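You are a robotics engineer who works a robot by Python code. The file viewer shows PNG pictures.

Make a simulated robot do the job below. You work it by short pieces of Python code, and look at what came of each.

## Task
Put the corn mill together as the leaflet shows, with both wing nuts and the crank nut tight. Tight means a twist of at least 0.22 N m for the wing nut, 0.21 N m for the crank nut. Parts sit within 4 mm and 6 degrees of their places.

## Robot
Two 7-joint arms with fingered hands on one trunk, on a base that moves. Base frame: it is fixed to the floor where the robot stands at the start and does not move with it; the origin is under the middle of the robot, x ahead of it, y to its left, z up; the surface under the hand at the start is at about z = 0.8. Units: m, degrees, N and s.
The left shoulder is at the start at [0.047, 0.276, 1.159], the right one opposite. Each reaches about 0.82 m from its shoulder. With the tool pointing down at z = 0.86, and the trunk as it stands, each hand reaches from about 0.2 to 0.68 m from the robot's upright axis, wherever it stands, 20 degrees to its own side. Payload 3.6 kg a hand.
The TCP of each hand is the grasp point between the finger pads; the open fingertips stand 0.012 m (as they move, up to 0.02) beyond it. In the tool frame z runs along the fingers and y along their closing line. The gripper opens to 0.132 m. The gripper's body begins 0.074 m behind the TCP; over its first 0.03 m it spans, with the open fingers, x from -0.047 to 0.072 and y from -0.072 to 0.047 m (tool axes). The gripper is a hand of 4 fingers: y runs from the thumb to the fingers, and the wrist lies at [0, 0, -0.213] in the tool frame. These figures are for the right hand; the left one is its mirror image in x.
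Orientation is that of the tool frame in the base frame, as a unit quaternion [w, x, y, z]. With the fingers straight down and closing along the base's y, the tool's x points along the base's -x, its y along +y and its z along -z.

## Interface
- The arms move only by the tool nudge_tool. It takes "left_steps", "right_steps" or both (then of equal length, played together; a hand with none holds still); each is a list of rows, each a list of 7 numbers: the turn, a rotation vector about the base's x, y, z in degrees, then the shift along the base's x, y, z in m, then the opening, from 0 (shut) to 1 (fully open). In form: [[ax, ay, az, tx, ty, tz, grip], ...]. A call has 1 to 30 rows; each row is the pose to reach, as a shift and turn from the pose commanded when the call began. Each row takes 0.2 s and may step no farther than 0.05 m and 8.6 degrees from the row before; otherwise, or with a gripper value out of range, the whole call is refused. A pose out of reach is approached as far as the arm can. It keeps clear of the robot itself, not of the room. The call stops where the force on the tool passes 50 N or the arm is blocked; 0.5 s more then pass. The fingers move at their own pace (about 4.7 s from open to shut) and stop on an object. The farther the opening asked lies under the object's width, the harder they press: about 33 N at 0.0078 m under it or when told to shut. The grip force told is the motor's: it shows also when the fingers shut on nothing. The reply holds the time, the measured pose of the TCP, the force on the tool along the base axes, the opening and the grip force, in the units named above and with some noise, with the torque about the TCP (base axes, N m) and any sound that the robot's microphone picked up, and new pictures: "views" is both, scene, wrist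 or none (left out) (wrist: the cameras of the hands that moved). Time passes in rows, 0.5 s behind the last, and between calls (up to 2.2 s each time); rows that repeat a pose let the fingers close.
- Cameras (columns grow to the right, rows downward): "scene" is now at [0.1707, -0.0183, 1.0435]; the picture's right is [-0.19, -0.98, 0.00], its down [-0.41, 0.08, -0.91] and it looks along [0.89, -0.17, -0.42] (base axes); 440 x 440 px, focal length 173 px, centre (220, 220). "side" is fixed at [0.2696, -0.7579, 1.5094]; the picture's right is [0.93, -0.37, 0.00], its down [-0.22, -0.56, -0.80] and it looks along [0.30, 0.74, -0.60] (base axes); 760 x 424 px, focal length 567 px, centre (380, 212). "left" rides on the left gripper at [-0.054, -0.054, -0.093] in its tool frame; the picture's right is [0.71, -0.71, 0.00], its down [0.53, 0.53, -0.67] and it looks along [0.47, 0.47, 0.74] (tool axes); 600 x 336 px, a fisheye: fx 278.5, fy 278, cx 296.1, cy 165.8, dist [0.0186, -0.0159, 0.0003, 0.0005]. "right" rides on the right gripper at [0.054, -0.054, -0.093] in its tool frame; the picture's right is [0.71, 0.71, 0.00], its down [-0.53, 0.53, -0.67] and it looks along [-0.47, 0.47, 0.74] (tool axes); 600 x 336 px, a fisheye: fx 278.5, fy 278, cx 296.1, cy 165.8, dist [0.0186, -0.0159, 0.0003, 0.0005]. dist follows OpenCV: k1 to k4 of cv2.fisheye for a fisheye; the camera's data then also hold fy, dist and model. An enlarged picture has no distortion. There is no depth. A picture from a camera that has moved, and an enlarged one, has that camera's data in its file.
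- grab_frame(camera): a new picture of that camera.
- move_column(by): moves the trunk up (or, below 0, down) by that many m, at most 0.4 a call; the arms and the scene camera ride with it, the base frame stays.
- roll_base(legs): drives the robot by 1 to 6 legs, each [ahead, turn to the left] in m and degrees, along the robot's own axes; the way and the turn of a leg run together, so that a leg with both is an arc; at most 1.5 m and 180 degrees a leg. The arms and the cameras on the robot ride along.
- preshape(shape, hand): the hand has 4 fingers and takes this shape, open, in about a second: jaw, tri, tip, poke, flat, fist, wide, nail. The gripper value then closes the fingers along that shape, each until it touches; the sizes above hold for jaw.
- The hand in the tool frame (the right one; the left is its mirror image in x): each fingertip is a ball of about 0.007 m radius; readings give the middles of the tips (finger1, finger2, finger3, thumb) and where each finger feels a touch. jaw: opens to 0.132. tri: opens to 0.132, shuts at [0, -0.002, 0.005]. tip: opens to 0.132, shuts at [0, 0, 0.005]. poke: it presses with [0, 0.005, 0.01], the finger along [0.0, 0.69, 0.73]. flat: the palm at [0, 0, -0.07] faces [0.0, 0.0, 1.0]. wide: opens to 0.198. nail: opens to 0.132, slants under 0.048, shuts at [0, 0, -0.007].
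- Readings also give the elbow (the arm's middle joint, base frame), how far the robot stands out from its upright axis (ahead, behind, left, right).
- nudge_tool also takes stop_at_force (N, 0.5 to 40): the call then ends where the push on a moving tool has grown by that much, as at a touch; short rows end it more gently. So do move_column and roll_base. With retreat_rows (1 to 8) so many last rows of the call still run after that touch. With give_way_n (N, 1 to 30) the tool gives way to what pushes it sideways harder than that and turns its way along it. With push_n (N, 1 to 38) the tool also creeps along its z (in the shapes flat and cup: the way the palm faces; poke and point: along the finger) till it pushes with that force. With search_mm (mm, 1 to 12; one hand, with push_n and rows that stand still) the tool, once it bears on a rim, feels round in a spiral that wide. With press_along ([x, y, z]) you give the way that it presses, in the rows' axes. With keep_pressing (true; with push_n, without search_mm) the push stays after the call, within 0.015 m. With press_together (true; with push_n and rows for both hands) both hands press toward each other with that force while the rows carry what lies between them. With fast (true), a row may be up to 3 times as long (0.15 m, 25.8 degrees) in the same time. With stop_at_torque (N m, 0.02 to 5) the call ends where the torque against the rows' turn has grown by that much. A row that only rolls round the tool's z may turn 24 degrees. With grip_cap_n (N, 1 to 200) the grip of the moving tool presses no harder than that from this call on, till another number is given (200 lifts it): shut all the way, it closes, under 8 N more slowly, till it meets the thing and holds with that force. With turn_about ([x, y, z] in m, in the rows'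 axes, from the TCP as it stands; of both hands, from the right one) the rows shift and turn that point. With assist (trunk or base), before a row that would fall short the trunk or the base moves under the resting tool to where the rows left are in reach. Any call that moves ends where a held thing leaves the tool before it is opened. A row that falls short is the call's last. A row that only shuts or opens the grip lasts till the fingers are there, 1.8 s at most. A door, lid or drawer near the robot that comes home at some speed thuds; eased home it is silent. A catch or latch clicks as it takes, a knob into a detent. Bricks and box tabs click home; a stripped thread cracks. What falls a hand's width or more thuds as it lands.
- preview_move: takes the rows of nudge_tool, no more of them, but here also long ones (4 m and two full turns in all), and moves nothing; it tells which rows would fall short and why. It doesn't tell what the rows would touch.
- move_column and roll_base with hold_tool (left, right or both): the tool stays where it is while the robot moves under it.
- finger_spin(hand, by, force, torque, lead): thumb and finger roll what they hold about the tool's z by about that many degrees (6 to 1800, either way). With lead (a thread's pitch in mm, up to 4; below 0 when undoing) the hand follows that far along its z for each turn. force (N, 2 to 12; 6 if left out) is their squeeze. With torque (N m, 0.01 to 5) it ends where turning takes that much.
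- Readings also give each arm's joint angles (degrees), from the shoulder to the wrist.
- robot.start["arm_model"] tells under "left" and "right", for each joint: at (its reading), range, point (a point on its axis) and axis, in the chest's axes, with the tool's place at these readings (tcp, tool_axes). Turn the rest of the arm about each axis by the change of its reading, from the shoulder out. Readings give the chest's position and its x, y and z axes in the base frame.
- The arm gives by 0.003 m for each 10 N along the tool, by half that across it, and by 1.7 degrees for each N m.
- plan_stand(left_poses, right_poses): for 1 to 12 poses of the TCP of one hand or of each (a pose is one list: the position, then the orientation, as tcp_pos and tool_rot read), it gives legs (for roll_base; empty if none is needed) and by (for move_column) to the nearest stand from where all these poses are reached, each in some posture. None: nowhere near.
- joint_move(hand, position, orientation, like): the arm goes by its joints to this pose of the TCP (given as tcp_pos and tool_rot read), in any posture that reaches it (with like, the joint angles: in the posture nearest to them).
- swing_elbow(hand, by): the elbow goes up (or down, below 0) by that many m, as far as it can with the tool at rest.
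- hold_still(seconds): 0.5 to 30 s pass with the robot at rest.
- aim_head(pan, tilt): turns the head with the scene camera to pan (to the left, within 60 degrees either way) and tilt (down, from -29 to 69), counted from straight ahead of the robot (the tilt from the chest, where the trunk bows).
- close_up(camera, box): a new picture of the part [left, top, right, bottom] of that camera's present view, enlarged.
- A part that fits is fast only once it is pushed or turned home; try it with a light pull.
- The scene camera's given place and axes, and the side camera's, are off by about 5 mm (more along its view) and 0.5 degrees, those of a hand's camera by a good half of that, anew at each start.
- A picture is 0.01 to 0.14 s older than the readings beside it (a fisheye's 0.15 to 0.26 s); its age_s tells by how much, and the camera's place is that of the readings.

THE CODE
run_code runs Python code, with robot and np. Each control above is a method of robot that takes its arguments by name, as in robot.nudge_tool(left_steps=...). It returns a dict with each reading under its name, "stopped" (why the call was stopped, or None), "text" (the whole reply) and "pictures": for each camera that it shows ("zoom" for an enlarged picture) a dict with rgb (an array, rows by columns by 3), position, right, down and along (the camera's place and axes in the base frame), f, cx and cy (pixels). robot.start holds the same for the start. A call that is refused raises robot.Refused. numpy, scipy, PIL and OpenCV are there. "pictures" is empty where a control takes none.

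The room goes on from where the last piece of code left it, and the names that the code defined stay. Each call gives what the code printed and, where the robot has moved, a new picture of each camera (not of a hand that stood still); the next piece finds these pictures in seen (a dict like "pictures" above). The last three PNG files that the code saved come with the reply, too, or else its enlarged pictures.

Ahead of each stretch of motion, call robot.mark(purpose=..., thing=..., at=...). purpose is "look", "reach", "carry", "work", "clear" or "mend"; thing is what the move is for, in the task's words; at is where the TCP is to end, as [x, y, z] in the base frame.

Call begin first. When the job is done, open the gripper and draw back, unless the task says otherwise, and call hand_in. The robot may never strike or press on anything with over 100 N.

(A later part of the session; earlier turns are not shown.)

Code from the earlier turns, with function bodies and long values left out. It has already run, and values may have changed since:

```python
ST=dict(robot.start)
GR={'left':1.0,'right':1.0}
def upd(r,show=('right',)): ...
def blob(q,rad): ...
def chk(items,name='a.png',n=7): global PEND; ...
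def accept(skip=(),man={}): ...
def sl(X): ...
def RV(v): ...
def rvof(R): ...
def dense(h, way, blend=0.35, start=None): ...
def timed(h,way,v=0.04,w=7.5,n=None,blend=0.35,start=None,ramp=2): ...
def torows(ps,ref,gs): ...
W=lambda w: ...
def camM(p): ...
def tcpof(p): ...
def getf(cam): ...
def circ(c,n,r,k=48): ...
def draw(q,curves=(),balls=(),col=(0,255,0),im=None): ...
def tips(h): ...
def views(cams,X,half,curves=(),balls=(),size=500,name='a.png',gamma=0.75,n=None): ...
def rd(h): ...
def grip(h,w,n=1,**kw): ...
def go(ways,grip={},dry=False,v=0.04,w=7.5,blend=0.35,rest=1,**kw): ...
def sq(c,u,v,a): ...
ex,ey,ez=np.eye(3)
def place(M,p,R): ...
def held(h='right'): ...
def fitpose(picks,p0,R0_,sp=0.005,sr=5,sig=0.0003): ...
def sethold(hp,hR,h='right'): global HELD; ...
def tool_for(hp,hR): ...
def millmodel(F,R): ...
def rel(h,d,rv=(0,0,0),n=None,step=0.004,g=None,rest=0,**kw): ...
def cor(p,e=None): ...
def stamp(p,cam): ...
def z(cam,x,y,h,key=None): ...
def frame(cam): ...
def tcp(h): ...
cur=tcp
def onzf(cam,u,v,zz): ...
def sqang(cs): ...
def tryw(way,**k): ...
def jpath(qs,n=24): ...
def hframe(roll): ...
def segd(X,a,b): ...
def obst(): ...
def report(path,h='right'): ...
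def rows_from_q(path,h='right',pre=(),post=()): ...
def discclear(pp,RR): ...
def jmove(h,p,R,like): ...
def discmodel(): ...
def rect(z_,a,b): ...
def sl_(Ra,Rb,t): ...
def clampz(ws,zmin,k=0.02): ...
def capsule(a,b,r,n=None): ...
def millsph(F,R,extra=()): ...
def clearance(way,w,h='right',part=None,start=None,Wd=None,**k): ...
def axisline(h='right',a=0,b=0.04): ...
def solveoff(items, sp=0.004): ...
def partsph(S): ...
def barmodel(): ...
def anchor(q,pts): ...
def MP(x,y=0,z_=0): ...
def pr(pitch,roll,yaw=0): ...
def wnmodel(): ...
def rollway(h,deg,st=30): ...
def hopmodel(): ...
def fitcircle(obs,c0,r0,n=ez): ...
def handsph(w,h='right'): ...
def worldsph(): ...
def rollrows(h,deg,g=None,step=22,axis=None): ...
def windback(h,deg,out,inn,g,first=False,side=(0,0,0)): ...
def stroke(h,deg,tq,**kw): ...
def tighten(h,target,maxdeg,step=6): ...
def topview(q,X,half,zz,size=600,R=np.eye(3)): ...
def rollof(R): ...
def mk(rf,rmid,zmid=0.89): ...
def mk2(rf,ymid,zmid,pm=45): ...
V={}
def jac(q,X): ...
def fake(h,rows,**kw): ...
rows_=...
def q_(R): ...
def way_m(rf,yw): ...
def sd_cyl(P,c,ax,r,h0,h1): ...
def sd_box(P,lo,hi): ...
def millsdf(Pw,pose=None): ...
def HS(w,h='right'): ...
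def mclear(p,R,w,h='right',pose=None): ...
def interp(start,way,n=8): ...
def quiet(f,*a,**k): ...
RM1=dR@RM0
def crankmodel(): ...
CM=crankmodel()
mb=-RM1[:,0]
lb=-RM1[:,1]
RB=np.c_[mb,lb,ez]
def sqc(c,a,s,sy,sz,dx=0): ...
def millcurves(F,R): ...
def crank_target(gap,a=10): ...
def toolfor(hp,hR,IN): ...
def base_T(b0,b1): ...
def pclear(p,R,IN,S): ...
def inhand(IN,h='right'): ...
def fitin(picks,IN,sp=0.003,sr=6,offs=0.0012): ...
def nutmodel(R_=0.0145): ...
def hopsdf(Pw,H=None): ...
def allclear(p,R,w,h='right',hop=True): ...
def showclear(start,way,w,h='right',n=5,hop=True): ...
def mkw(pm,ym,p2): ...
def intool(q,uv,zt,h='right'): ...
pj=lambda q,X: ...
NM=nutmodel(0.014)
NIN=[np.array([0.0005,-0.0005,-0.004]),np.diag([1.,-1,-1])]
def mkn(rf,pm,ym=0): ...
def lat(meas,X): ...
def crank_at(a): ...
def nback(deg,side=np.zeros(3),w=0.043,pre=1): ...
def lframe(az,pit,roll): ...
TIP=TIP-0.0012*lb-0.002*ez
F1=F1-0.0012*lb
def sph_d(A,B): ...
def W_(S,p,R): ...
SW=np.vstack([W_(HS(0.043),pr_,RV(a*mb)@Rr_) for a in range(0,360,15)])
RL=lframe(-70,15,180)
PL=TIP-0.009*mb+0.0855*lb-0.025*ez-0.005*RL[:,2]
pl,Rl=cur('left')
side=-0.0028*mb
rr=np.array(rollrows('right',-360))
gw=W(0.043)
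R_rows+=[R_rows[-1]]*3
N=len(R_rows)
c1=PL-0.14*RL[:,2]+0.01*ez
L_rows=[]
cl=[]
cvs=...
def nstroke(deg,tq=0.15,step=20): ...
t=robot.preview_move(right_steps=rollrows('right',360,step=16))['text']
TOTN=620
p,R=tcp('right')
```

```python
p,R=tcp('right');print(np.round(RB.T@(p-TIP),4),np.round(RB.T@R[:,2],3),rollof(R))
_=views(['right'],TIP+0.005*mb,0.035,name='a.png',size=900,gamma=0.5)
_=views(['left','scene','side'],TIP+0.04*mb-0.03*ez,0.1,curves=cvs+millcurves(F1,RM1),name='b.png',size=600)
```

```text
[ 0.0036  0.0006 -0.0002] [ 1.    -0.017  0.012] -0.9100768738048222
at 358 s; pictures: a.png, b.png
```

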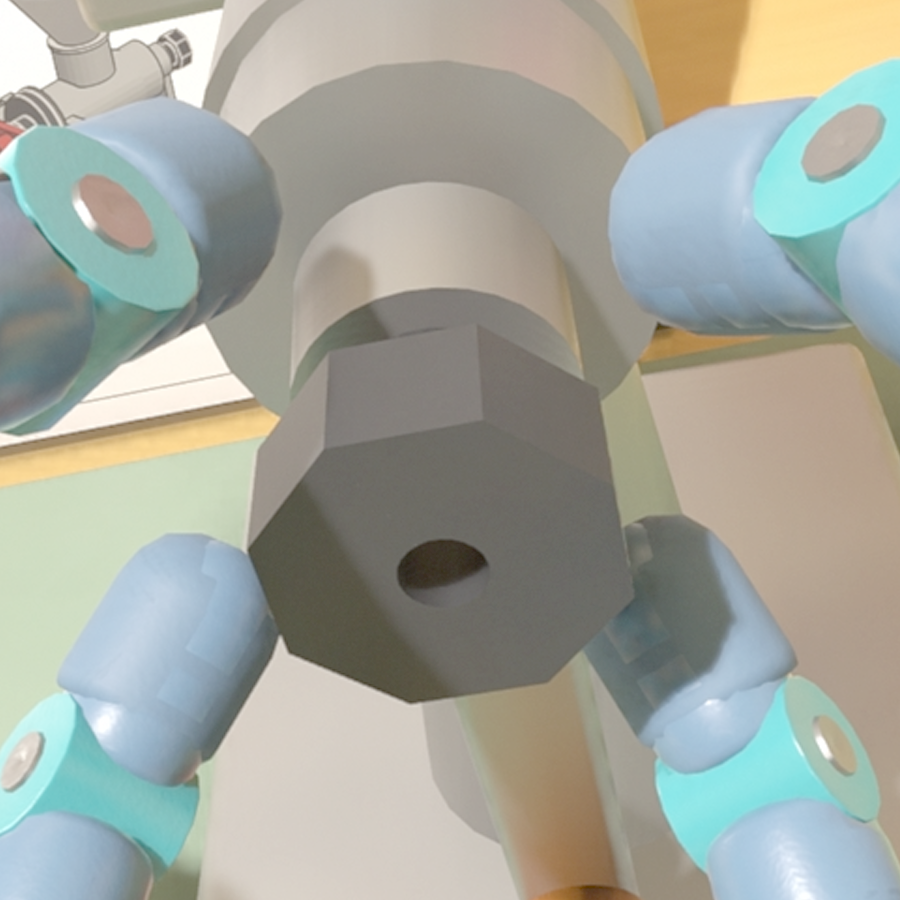

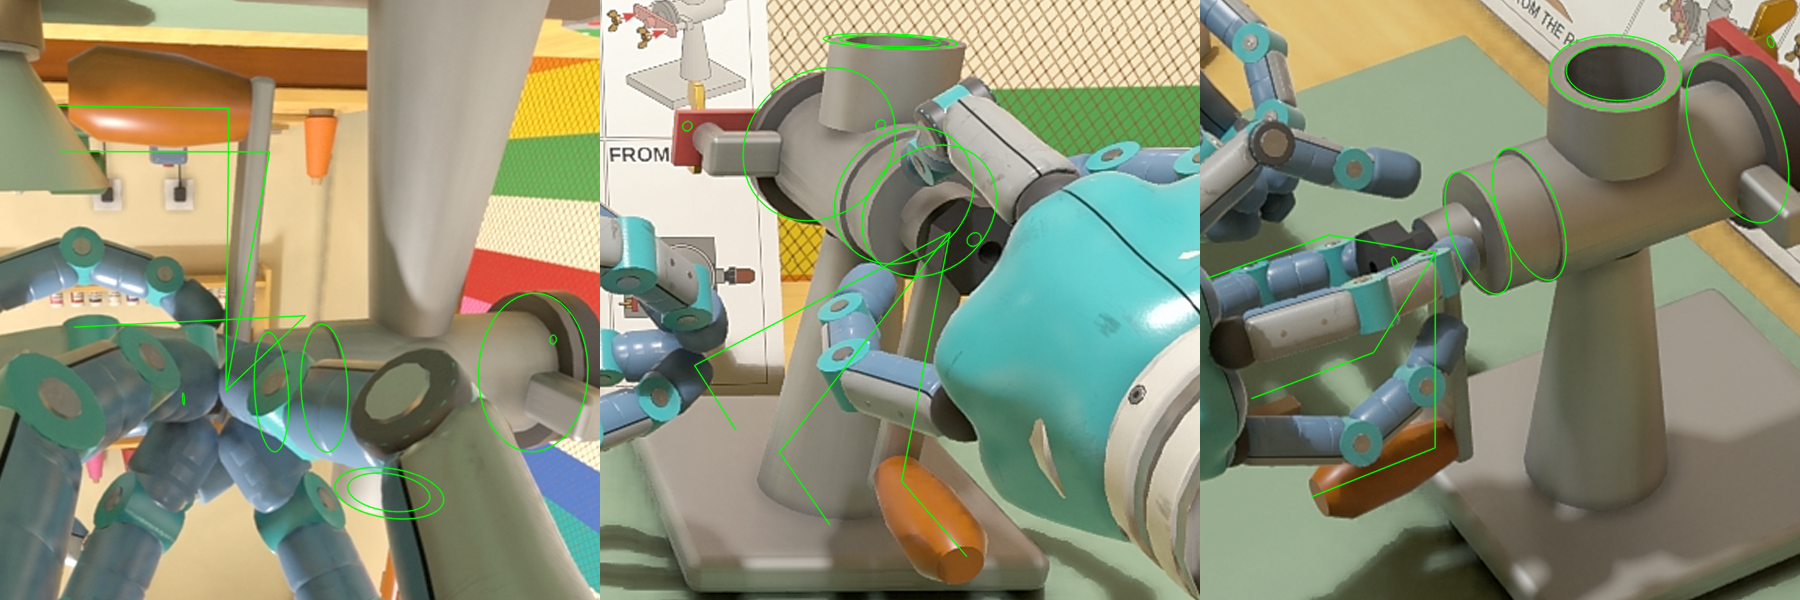

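```python
def octa(q,uvs,zts):
    for zt in zts:
        cs=np.array([intool(q,uv,zt) for uv in uvs]);c0=cs.mean(0);cs=cs-c0
        an=np.degrees(np.angle(np.exp(8j*np.arctan2(cs[:,1],cs[:,0])).mean()*-1))/8
        print(zt,np.round(c0[:2],4),np.hypot(cs[:,0],cs[:,1]).mean().round(5),round(an,1))
    return an
an=octa(V['right'],((325,449),(483,421),(614,484),(631,594),(548,683),(412,703),(287,652),(249,549)),(-0.010,-0.012,-0.014))
p,R=cur('right')
Rt=RV(np.degrees(np.cross(R[:,2],mb)))@R
dfix=rvof(Rt@R.T);side=-0.0125*mb-0.0003*lb;gw=W(0.040)
rows=[[*(dfix*t),*(side*t),gw] for t in (0.3,0.7,1)]
r=rows_('right',rows)
r=rows_('right',rollrows('right',an-45)+[rollrows('right',an-45)[-1]])
p,R=tcp('right');print(np.round(RB.T@(p-TIP),4),np.round(RB.T@R[:,2],3),rollof(R))
N0=[np.array([0.0002,-0.0006,0.0005]),NIN[1]]
_=views(['right','side','scene'],TIP+0.0*mb,0.035,curves=place(NM,*inhand(N0))[:3:2],name='a.png',size=600,gamma=0.55)
```

```text
-0.01 [-0.0014  0.0013] 0.01448 -12.8
-0.012 [-0.     -0.0001] 0.01412 -12.8
-0.014 [ 0.0013 -0.0015] 0.01377 -12.8
t 358.8 stopped: None | right joints allow a turn about the tool's z of: [310.0, -70.0] / stops so far: 1
  right [ 0.504  -0.0997  0.952 ] z [0.989 0.147 0.002] x [ 0.123 -0.833  0.539] F [0.2, -0.5, -0.6] T [-0.03, -0.01, -0.02] w 0.0397 g 0.1 q [37.8, 51.4, -73.9, 134.7, -43.4, -98.2, -121.5]
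  tips [[0.0263, 0.0004, 0.0044], [0.0002, 0.0258, 0.0053], [-0.0271, -0.0008, 0.0054], [0.0005, -0.026, 0.0051]]
t 360.0 stopped: None | right joints allow a turn about the tool's z of: [360.0, -10.0] / stops so far: 1
  right [ 0.5028 -0.1008  0.952 ] z [0.99  0.144 0.004] x [-0.006  0.013  1.   ] F [0.7, 0.6, 0.4] T [0.03, -0.01, 0.03] w 0.0397 g 0.0 q [50.5, 53.2, -88.1, 134.9, -38.8, -106.5, -170.2]
  tips [[0.0263, 0.0004, 0.0044], [0.0002, 0.0258, 0.0053], [-0.0271, -0.0008, 0.0054], [0.0005, -0.026, 0.0051]]
[-0.0099 -0.0001  0.001 ] [ 1.    -0.001  0.004] -59.05612777755349
at 360 s; pictures: scene, right, side, a.png
```

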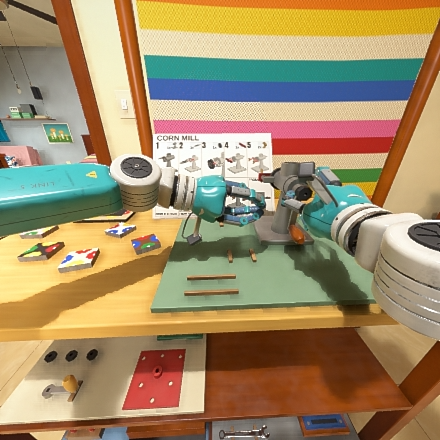

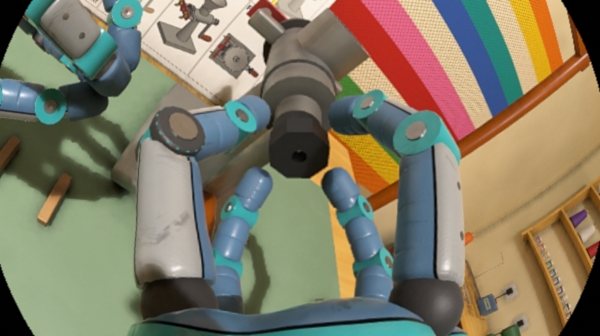

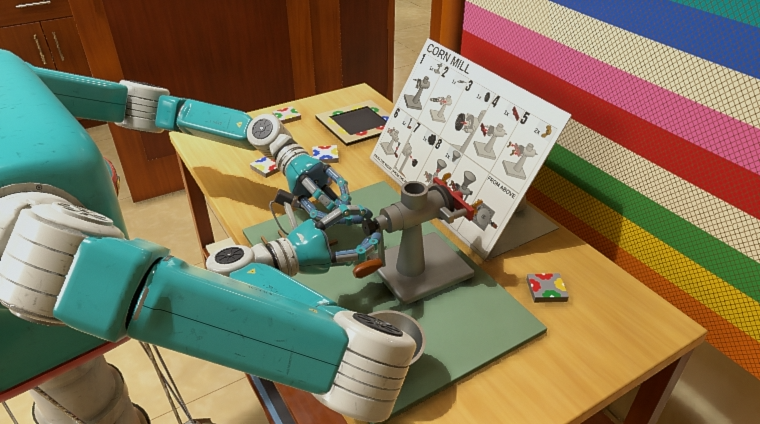

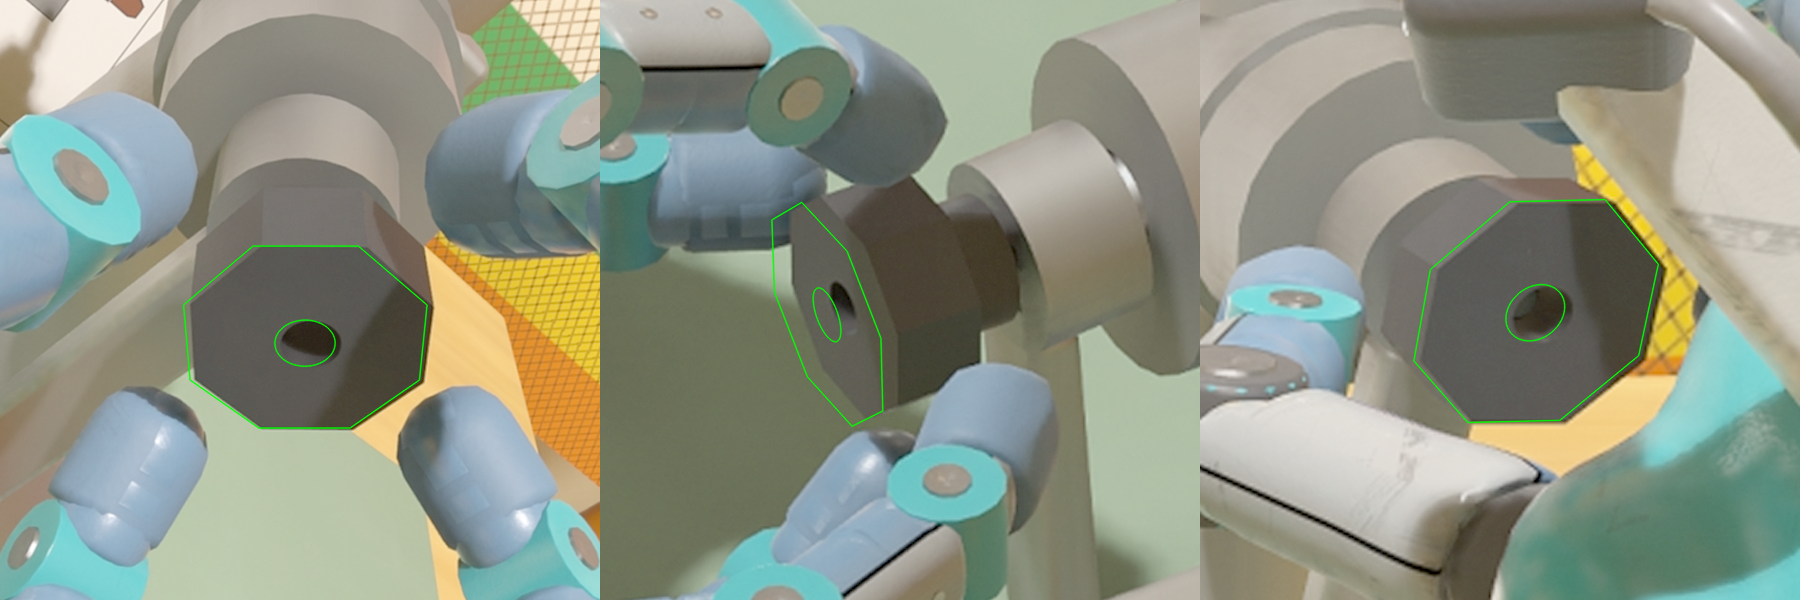

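```python
robot.mark(purpose='work',thing='crank nut',at=(TIP-0.006*mb).tolist())
p,R=tcp('right');d=R@np.array([0.0005,0.0005,0])
rows=[[0,0,0,*(d+f*mb),W(w)] for w,f in ((0.035,0),(0.030,0),(0.026,0.0002),(0.022,0.0007),(0.018,0.0013),(0.018,0.0013),(0.018,0.0013))]
r=rows_('right',rows)
_=views(['right','side','scene'],TIP+0.0*mb,0.035,curves=place(NM,*inhand(N0))[:3:2],name='a.png',size=600,gamma=0.55)
```

```text
t 362.3 stopped: None | left_mean force: [0.13, 0.09, 0.09] / right_mean force: [-1.15, 1.03, 1.27] / right_touch: [[0.0138, -0.0003, 0.0021], [0.0003, 0.0118, 0.0018], [-0.0129, -0.0003, 0.0013], [-0.0003, -0.0137, 0.0019]] / right joints allow a turn about the tool's z of: [360.0, -10.0] / stops so far: 1
  right [ 0.5047 -0.1013  0.9505] z [0.989 0.147 0.004] x [-0.006  0.012  1.   ] F [-1.3, 1.5, 0.6] T [0.03, 0.0, 0.01] w 0.0325 g 33.0 q [50.5, 53.5, -87.9, 134.8, -38.7, -106.0, -169.8]
  tips [[0.0174, -0.0014, 0.0018], [0.0, 0.0148, 0.0016], [-0.0159, 0.0004, 0.002], [-0.0003, -0.0172, 0.0022]]
at 362 s; pictures: scene, right, side, a.png
```

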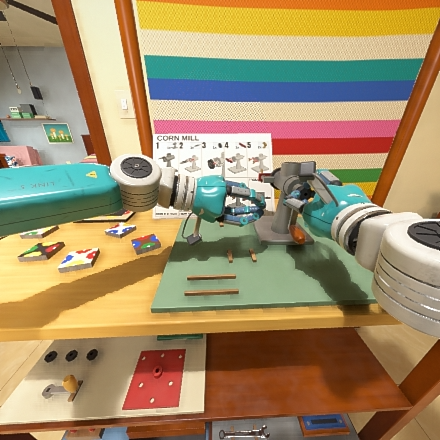

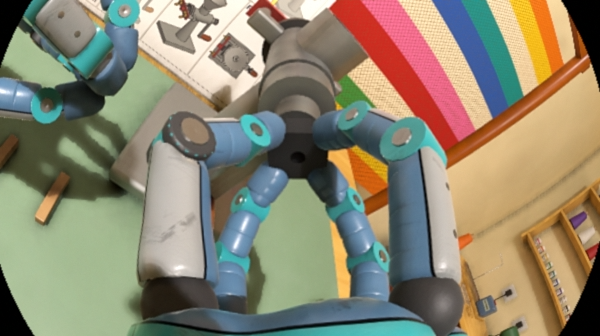

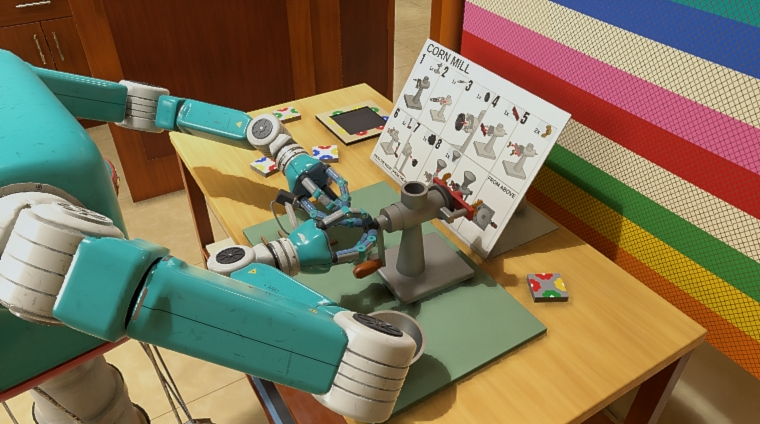

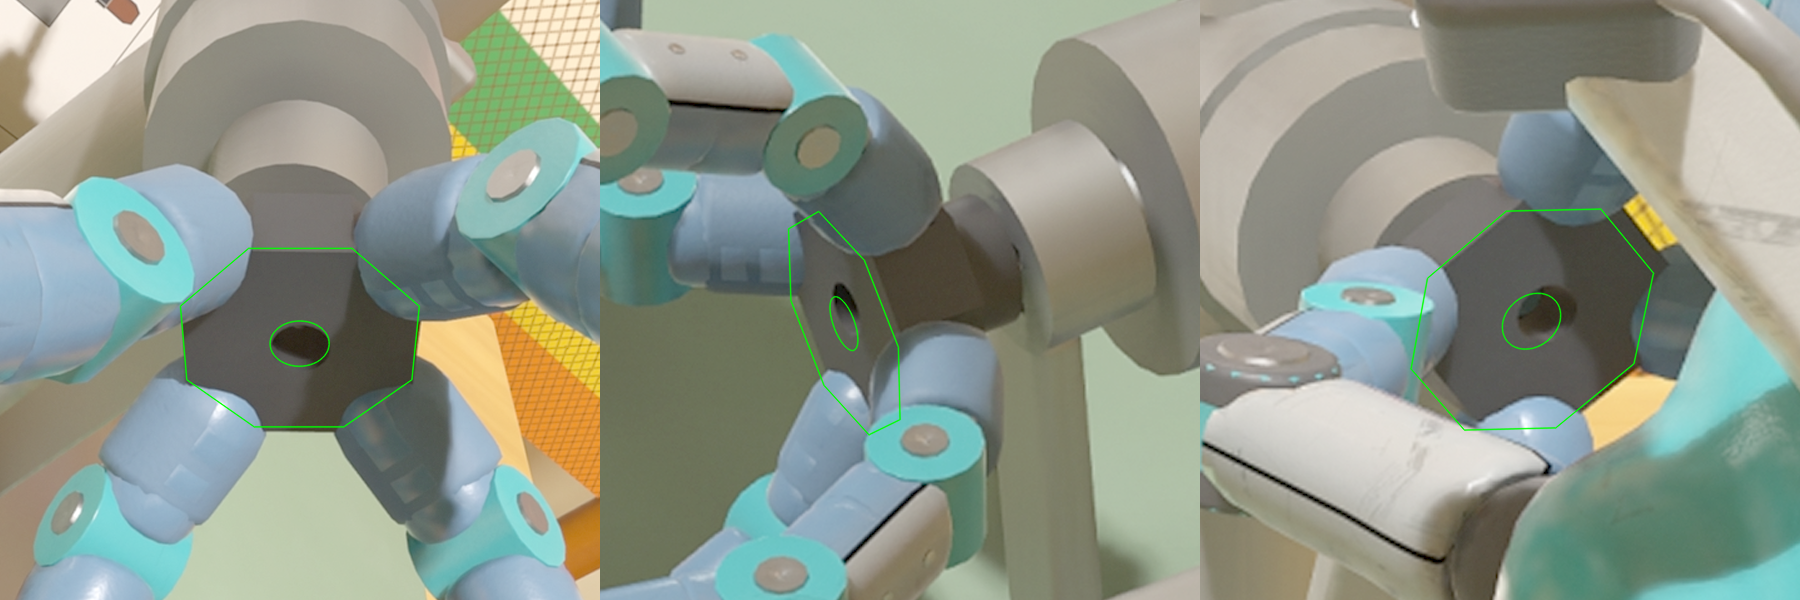

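```python
def nstroke(deg,tq=0.15,step=20,push=2):
    p,R=tcp('right');ecc=R@np.r_[NIN[0][:2],0]
    return rows_('right',rollrows('right',deg,step=step),stop_at_torque=tq,push_n=push,turn_about=ecc.tolist())
r0=rollof(tcp('right')[1])
r=nstroke(368,0.15,16)
print(rollof(tcp('right')[1]),ST['right_elbow'],ST['left_ft_force'],[l for l in r['text'].split('\n') if l.startswith('left_touch')])
_=views(['left','scene','side'],TIP-0.0*mb-0.04*ez+0.05*lb,0.08,curves=cvs,name='b.png',size=600)
_=views(['right','side'],TIP+0.008*mb,0.03,name='a.png',size=700,gamma=0.6)
```

```text
t 367.8 stopped: None | right_touch: [[0.0145, 0.0008, 0.0024], [0.0005, 0.0121, 0.0019], [-0.012, 0.0, 0.002], [0.0004, -0.0141, 0.0015]] / right joints allow a turn about the tool's z of: [0.0, -360.0] / the right upper arm leant on something, up to 17 N / stops so far: 1
  right [ 0.5043 -0.1002  0.9499] z [0.99  0.143 0.006] x [ 0.013 -0.132  0.991] F [-2.7, 0.5, -0.2] T [-0.01, -0.01, -0.02] w 0.0325 g 26.4 q [-13.7, -10.8, -15.6, 132.0, -38.2, -30.6, 117.3]
  tips [[0.0174, -0.0014, 0.0018], [0.0, 0.0148, 0.0016], [-0.0159, 0.0004, 0.002], [0.0006, -0.0177, 0.0032]]
-50.66079934543392 [0.0505, -0.2285, 0.8347] [-0.6, 0.6, 0.0] []
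at 368 s; pictures: scene, right, side, b.png, a.png
```

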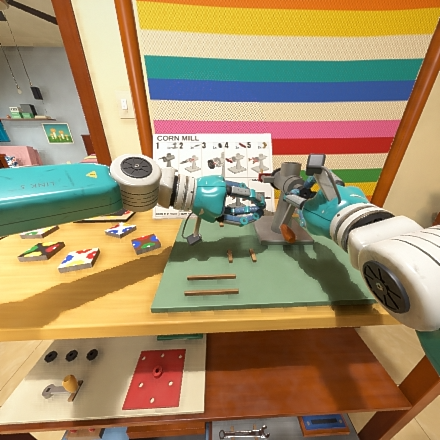

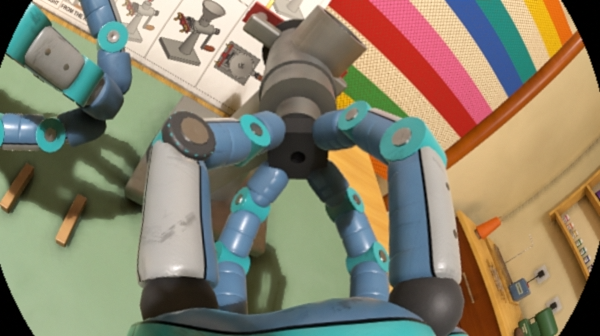

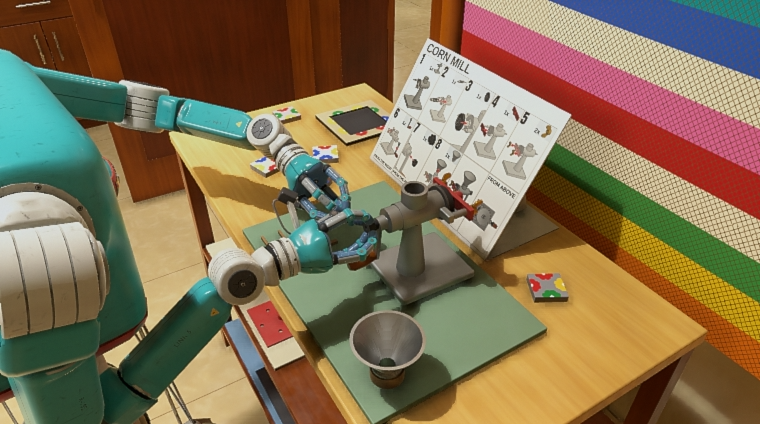

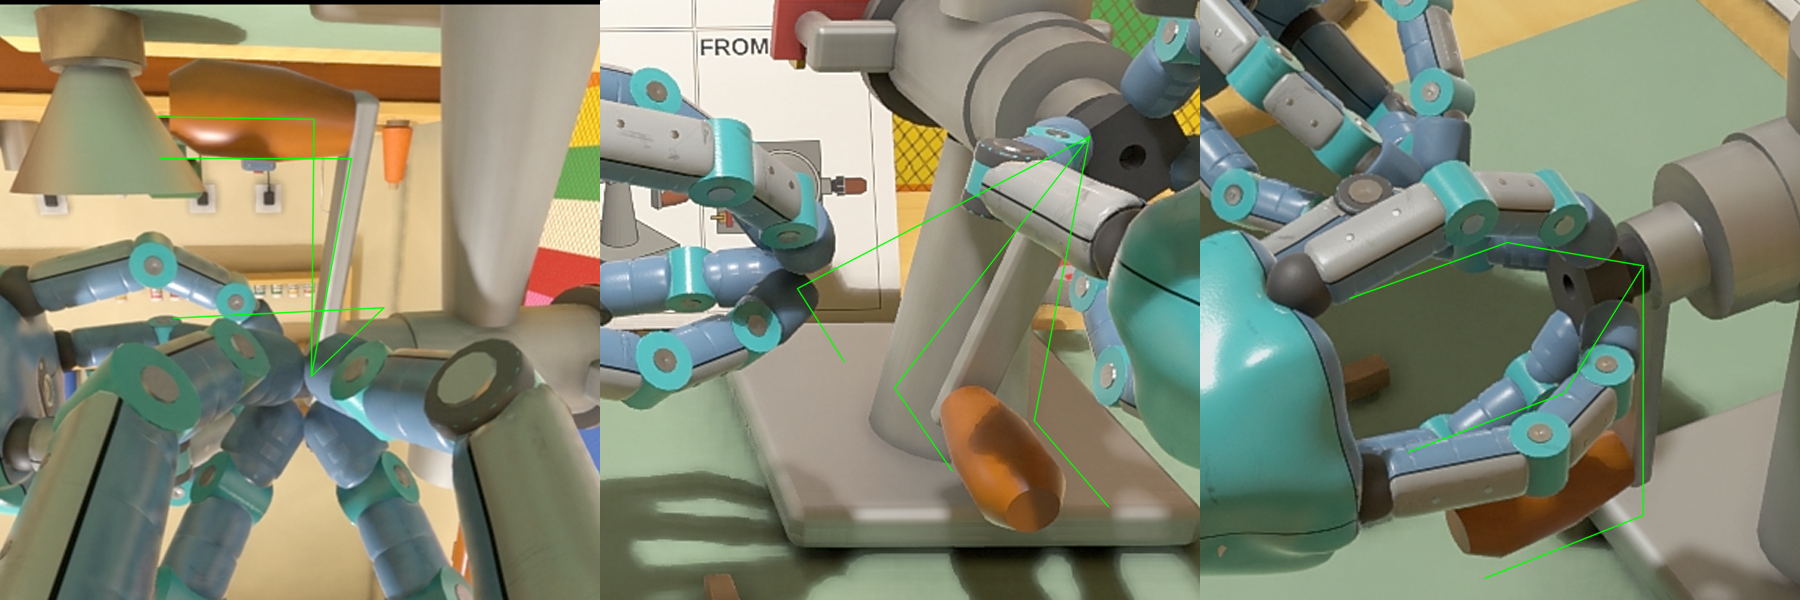

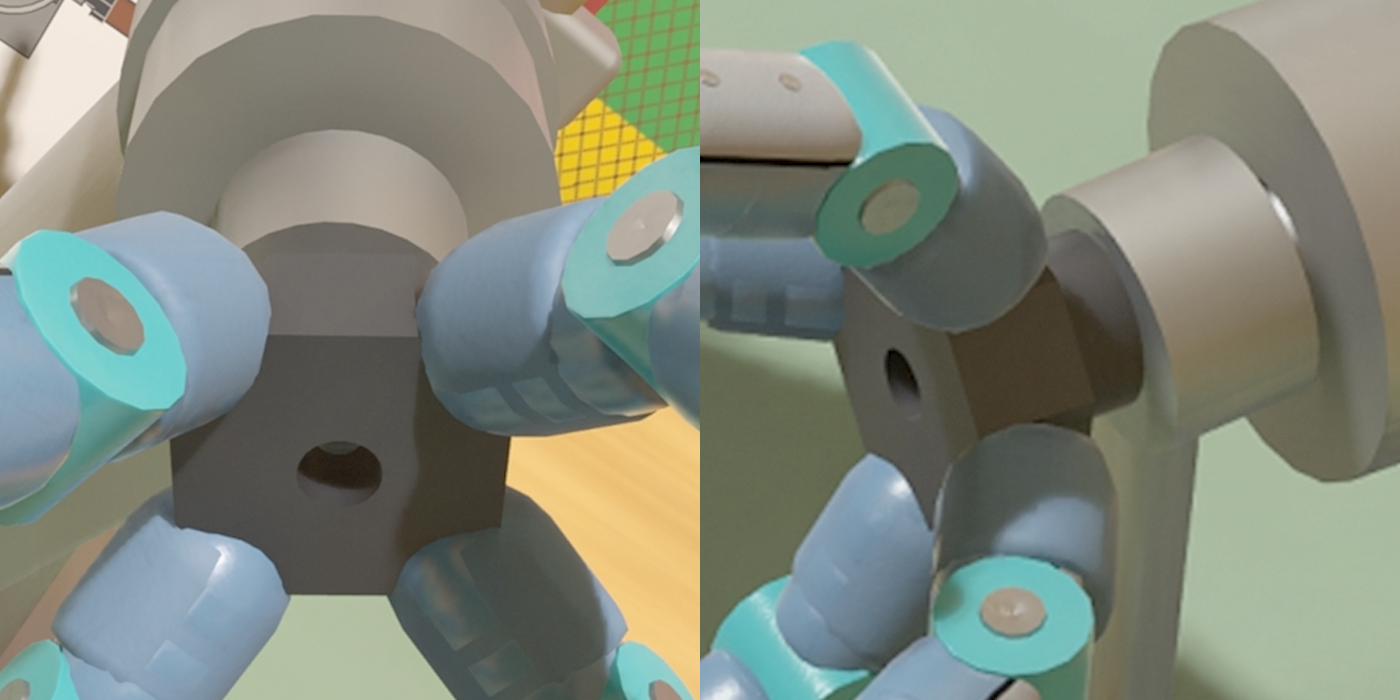

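```python
TOTN=972
gw=W(0.040);rr=np.array(rollrows('right',-360))
rows=[[0,0,0,0,0,0,gw]]*2+[[*a[:3],0,0,0,gw] for a in rr]+[[*rr[-1][:3],0,0,0,gw]]
r=rows_('right',rows)
print(rollof(tcp('right')[1]),ST['right_elbow'],[l for l in r['text'].split('\n') if 'lean' in l])
_=views(['right','side','scene'],TIP+0.0*mb,0.035,curves=place(NM,*inhand(N0))[:3:2],name='a.png',size=600,gamma=0.55)
_=views(['left','scene','side'],TIP-0.0*mb-0.04*ez+0.05*lb,0.08,curves=cvs,name='b.png',size=600)
```

```text
t 372.9 stopped: None | right_touch: [-, -, [-0.0136, 0.001, 0.0021], [-0.0008, -0.015, 0.0029]] / right joints allow a turn about the tool's z of: [360.0, -20.0] / the right upper arm leant on something, up to 21 N / stops so far: 1
  right [ 0.5067 -0.0997  0.9517] z [0.989 0.148 0.003] x [ 0.016 -0.128  0.992] F [0.1, 0.6, -0.8] T [0.01, 0.01, -0.03] w 0.0382 g 0.1 q [47.3, 53.7, -84.2, 134.6, -39.8, -103.5, -163.9]
  tips [[0.0217, 0.0003, 0.0031], [0.0005, 0.0181, 0.0026], [-0.018, 0.0, 0.0021], [-0.0004, -0.0206, 0.0032]]
-50.83732188646767 [0.3853, -0.4058, 1.0139] ['the right upper arm leant on something, up to 21 N']
at 373 s; pictures: scene, right, side, a.png, b.png
```

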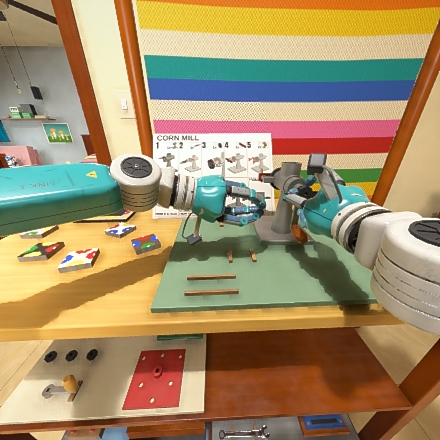

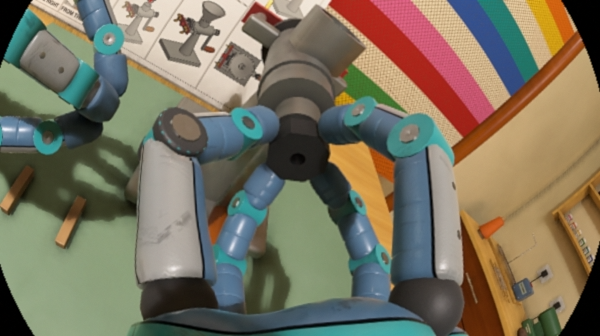

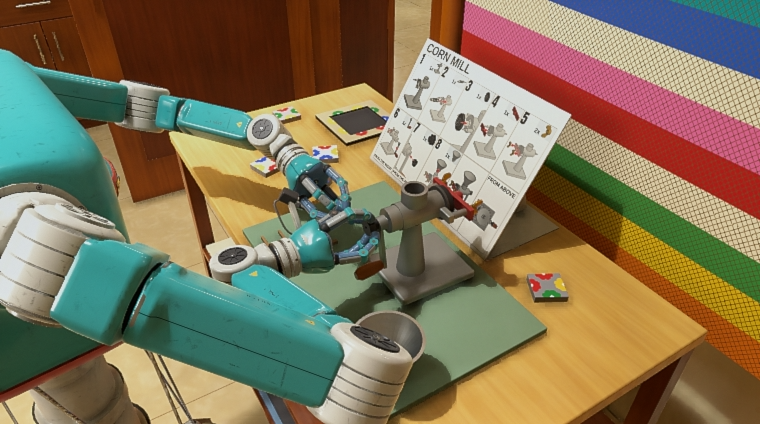

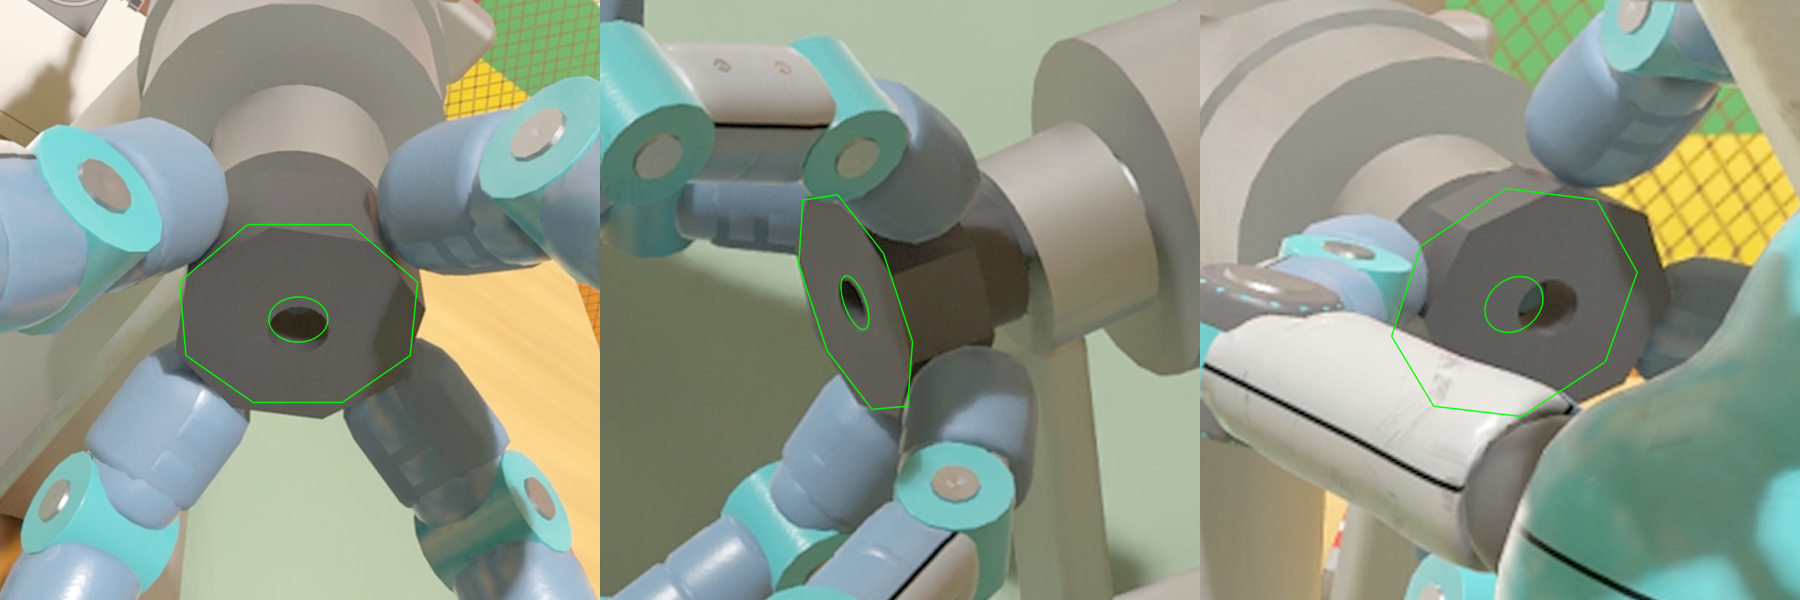

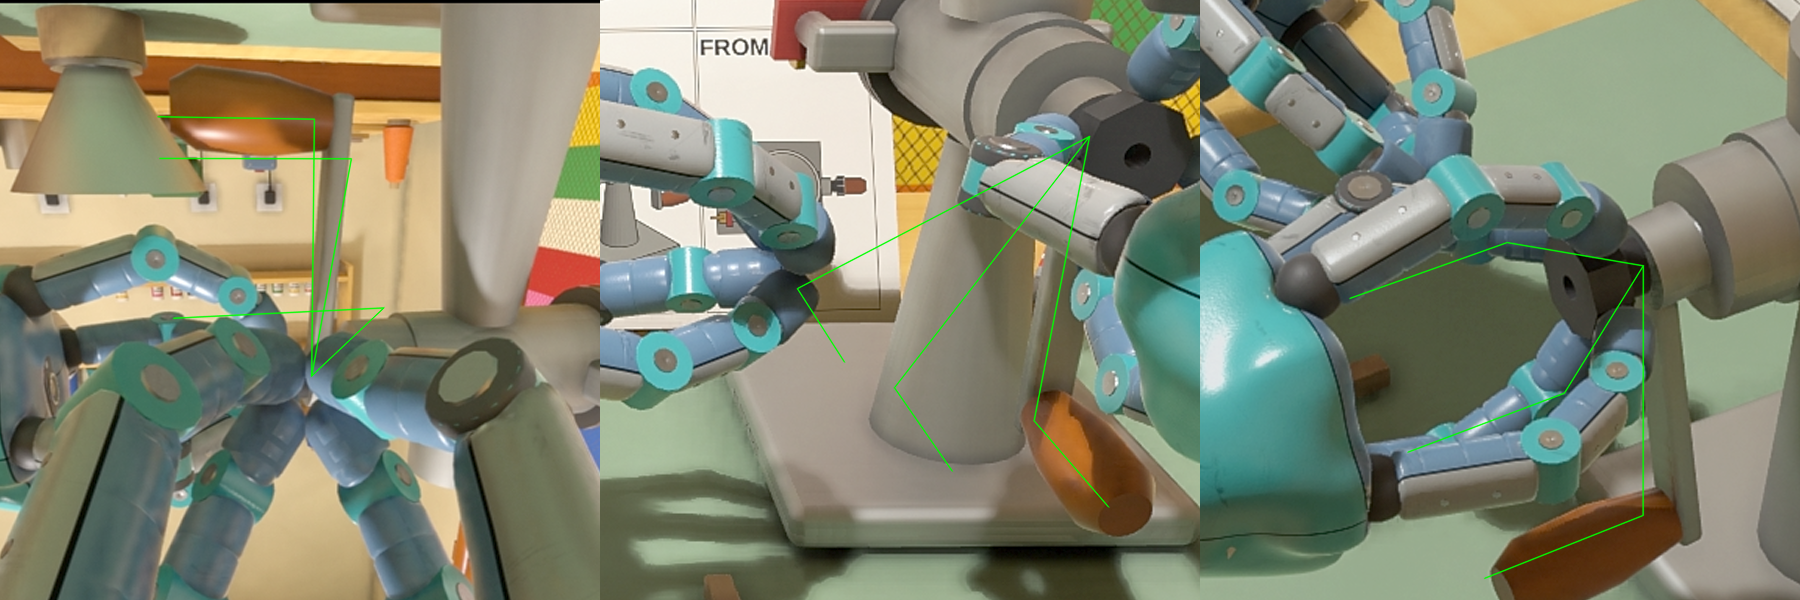

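```python
_=views(['right'],TIP+0.0*mb,0.035,name='a.png',size=600,gamma=0.55)
for zt in (0,-0.001,-0.002):
    c0=intool(V['right'],(299,328),zt);cs=np.array([intool(V['right'],uv,zt) for uv in ((323,418),(425,308),(397,377),(177,350))])-c0
    an=np.degrees(np.angle(np.exp(8j*np.arctan2(cs[:,1],cs[:,0])).mean()*-1))/8;print(zt,np.round(c0,4),np.round(np.hypot(cs[:,0],cs[:,1]),4),an)
robot.mark(purpose='mend',thing='crank nut',at=(TIP-0.006*mb).tolist())
p,R=tcp('right');zt_=R[:,2]
rows=[[*(an*t*zt_),0,0,0,W(w)] for t,w in ((0.6,0.040),(1,0.032),(1,0.022),(1,0.016),(1,0.016))]
r=rows_('right',rows)
if abs(ST['right_ft_force'][0])<6:
    r=nstroke(270,0.15,18)
print(rollof(tcp('right')[1]),ST['right_elbow'],ST['left_ft_force'],[l for l in r['text'].split('\n') if l.startswith('left_touch')])
_=views(['left','scene','side'],TIP-0.0*mb-0.04*ez+0.05*lb,0.08,curves=cvs,name='b.png',size=600)
_=views(['right','side'],TIP+0.008*mb,0.03,name='a.png',size=700,gamma=0.6)
```

```text
0 [-0.0003 -0.      0.    ] [0.0146 0.0142 0.0137 0.0143] 10.312911671084253
-0.001 [ 0.0003 -0.0006 -0.001 ] [0.0145 0.014  0.0136 0.0141] 10.312911671084255
-0.002 [ 0.0009 -0.0012 -0.002 ] [0.0143 0.0139 0.0134 0.014 ] 10.31291167108424
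t 374.4 stopped: None | left_mean force: [-0.22, -0.33, 0.09] / right_mean force: [0.9, 1.14, 1.66] / right_touch: [[0.0136, -0.0001, 0.0019], [-0.0004, 0.0111, 0.0017], [-0.012, -0.0003, 0.0019], [-0.0005, -0.0144, 0.0024]] / right joints allow a turn about the tool's z of: [350.0, -30.0] / stops so far: 1
  right [ 0.5079 -0.1022  0.9504] z [0.989 0.146 0.005] x [ 0.039 -0.297  0.954] F [1.8, 1.6, 1.1] T [-0.01, -0.05, 0.04] w 0.0323 g 24.7 q [44.9, 53.3, -81.7, 134.4, -40.8, -102.2, -155.6]
  tips [[0.017, 0.0006, 0.0023], [0.0003, 0.0144, 0.0014], [-0.0156, -0.0002, 0.0017], [-0.0005, -0.0181, 0.0034]]
t 378.2 stopped: None | right_touch: [[0.014, 0.0004, 0.0024], [0.0002, 0.0116, 0.0007], [-0.0119, -0.0006, 0.0016], [-0.0001, -0.0138, 0.0018]] / right joints allow a turn about the tool's z of: [50.0, -300.0] / stops so far: 1
  right [ 0.5088 -0.1017  0.9518] z [0.99  0.144 0.008] x [-0.14   0.941  0.309] F [-0.6, 3.6, 2.7] T [-0.04, -0.01, 0.0] w 0.0335 g 32.9 q [-7.3, 5.9, -22.7, 132.2, -48.6, -43.9, 59.6]
  tips [[0.0161, -0.0002, 0.0022], [0.0005, 0.0152, 0.0014], [-0.0156, -0.0002, 0.0017], [-0.0003, -0.0166, 0.0016]]
-130.23892964398448 [0.1027, -0.3023, 0.8258] [0.2, -0.1, -0.6] []
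at 378 s; pictures: scene, right, side, b.png, a.png
```

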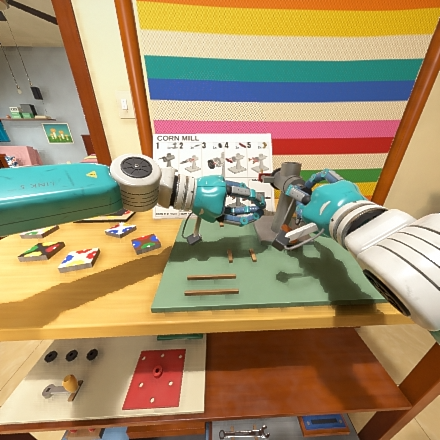

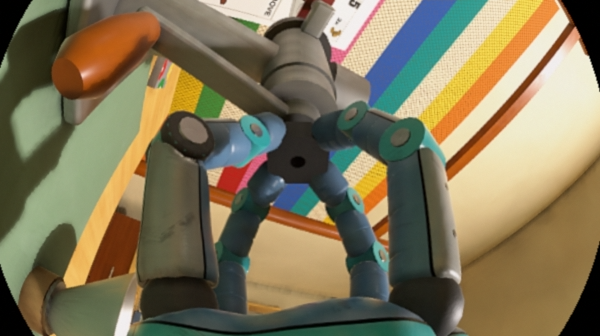

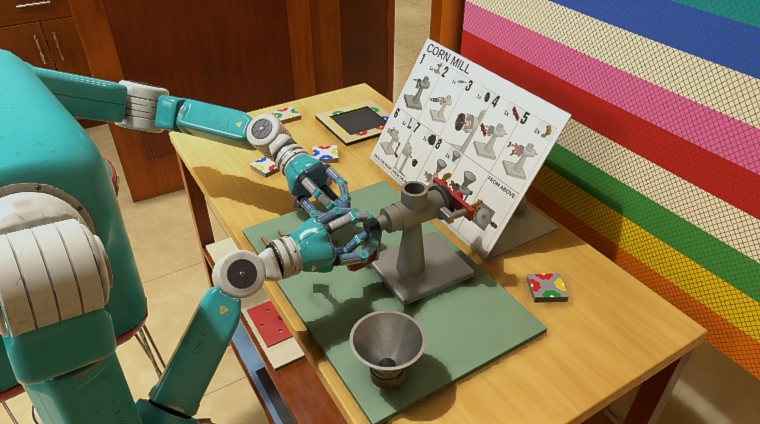

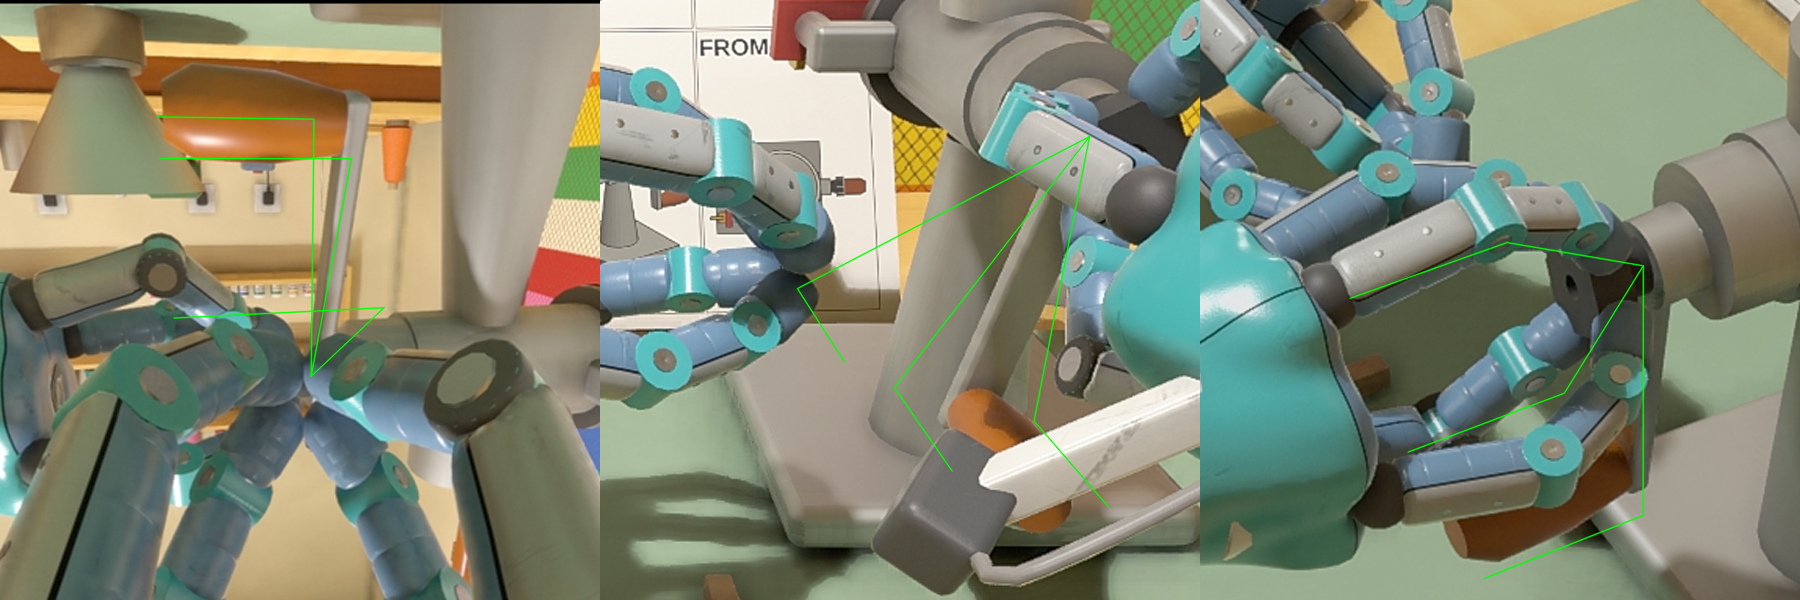

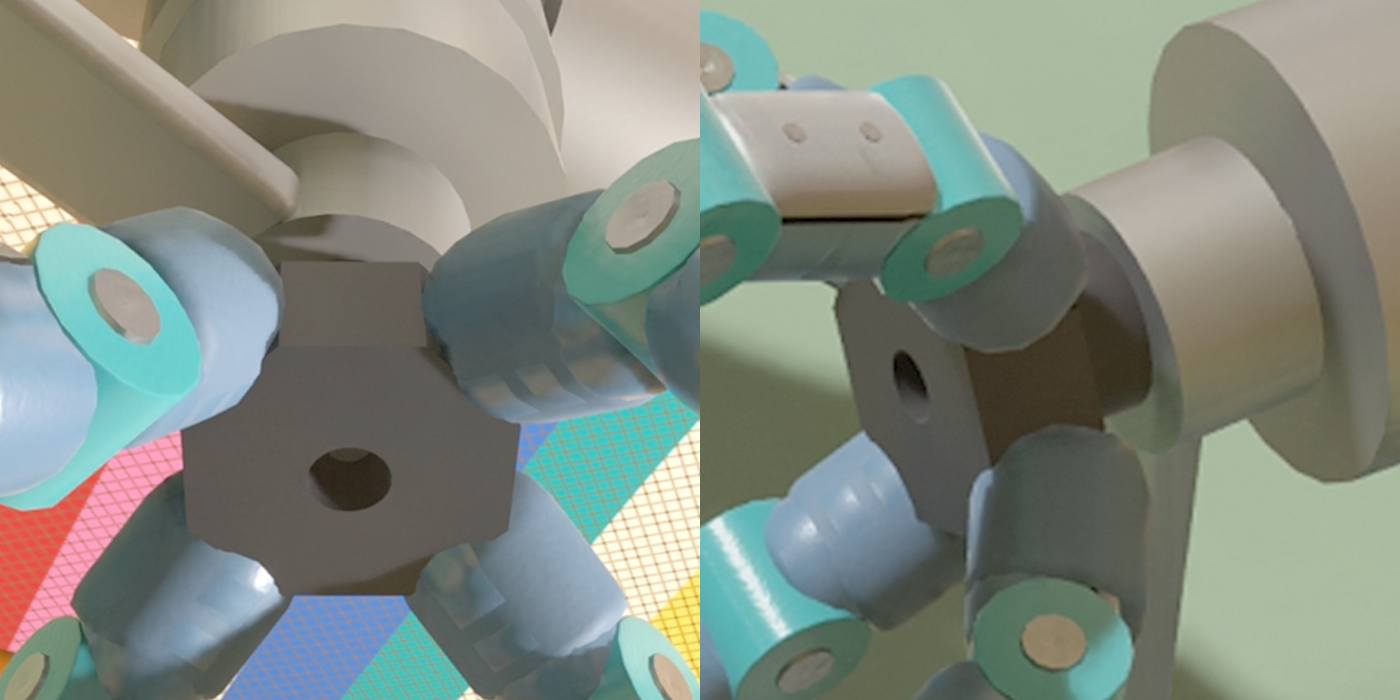

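```python
robot.mark(purpose='work',thing='crank nut',at=(TIP-0.005*mb).tolist())
def release_back(deg,side):
    r=grip('right',0.046,2)
    tp=np.array(ST['right_fingertips']);rr_=np.hypot(tp[:,0],tp[:,1]);print(rr_)
    if 'right_touch' in r['text'] or rr_.min()<0.024: print('NOT RELEASED');return None
    gw=W(0.040);rr=np.array(rollrows('right',deg))
    return rows_('right',[[0,0,0,*side,W(0.046)]]+[[*a[:3],*side,gw] for a in rr]+[[*rr[-1][:3],*side,gw]])
r=release_back(-270,0.0004*lb+0.0003*ez-0.0015*mb)
print(rollof(tcp('right')[1]),ST['right_elbow'])
_=views(['left','scene','side'],TIP-0.0*mb-0.04*ez+0.05*lb,0.08,curves=cvs,name='b.png',size=600)
_=views(['right','side','scene'],TIP+0.0*mb,0.035,curves=place(NM,*inhand(N0))[:3:2],name='a.png',size=600,gamma=0.55)
```

```text
t 380.6 stopped: None | left_mean force: [-0.25, -0.27, 0.07] / right_mean force: [-0.8, 0.51, 0.51] / right joints allow a turn about the tool's z of: [50.0, -300.0] / stops so far: 1
  right [ 0.5097 -0.1013  0.9535] z [0.989 0.145 0.007] x [-0.14   0.94   0.312] F [-0.3, 0.3, 0.3] T [0.02, 0.0, -0.03] w 0.0453 g 0.0 q [-7.3, 5.7, -22.6, 132.2, -48.7, -43.8, 59.7]
  tips [[0.03, -0.0002, 0.0049], [0.0003, 0.0293, 0.0046], [-0.0287, 0.0004, 0.0049], [0.0004, -0.029, 0.0054]]
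[0.03   0.0293 0.0287 0.029 ]
t 384.2 stopped: None | right joints allow a turn about the tool's z of: [320.0, -30.0] / stops so far: 1
  right [ 0.5088 -0.1008  0.9528] z [0.99  0.143 0.008] x [ 0.036 -0.304  0.952] F [-1.0, -0.8, 0.8] T [0.01, -0.01, -0.01] w 0.0395 g 0.1 q [39.8, 52.3, -75.6, 134.2, -42.6, -98.9, -159.2]
  tips [[0.0266, 0.0, 0.0048], [-0.0001, 0.0269, 0.0048], [-0.0261, 0.0002, 0.0048], [0.0001, -0.0276, 0.005]]
-40.444985170641246 [0.3649, -0.4126, 0.9862]
at 384 s; pictures: scene, right, side, b.png, a.png
```

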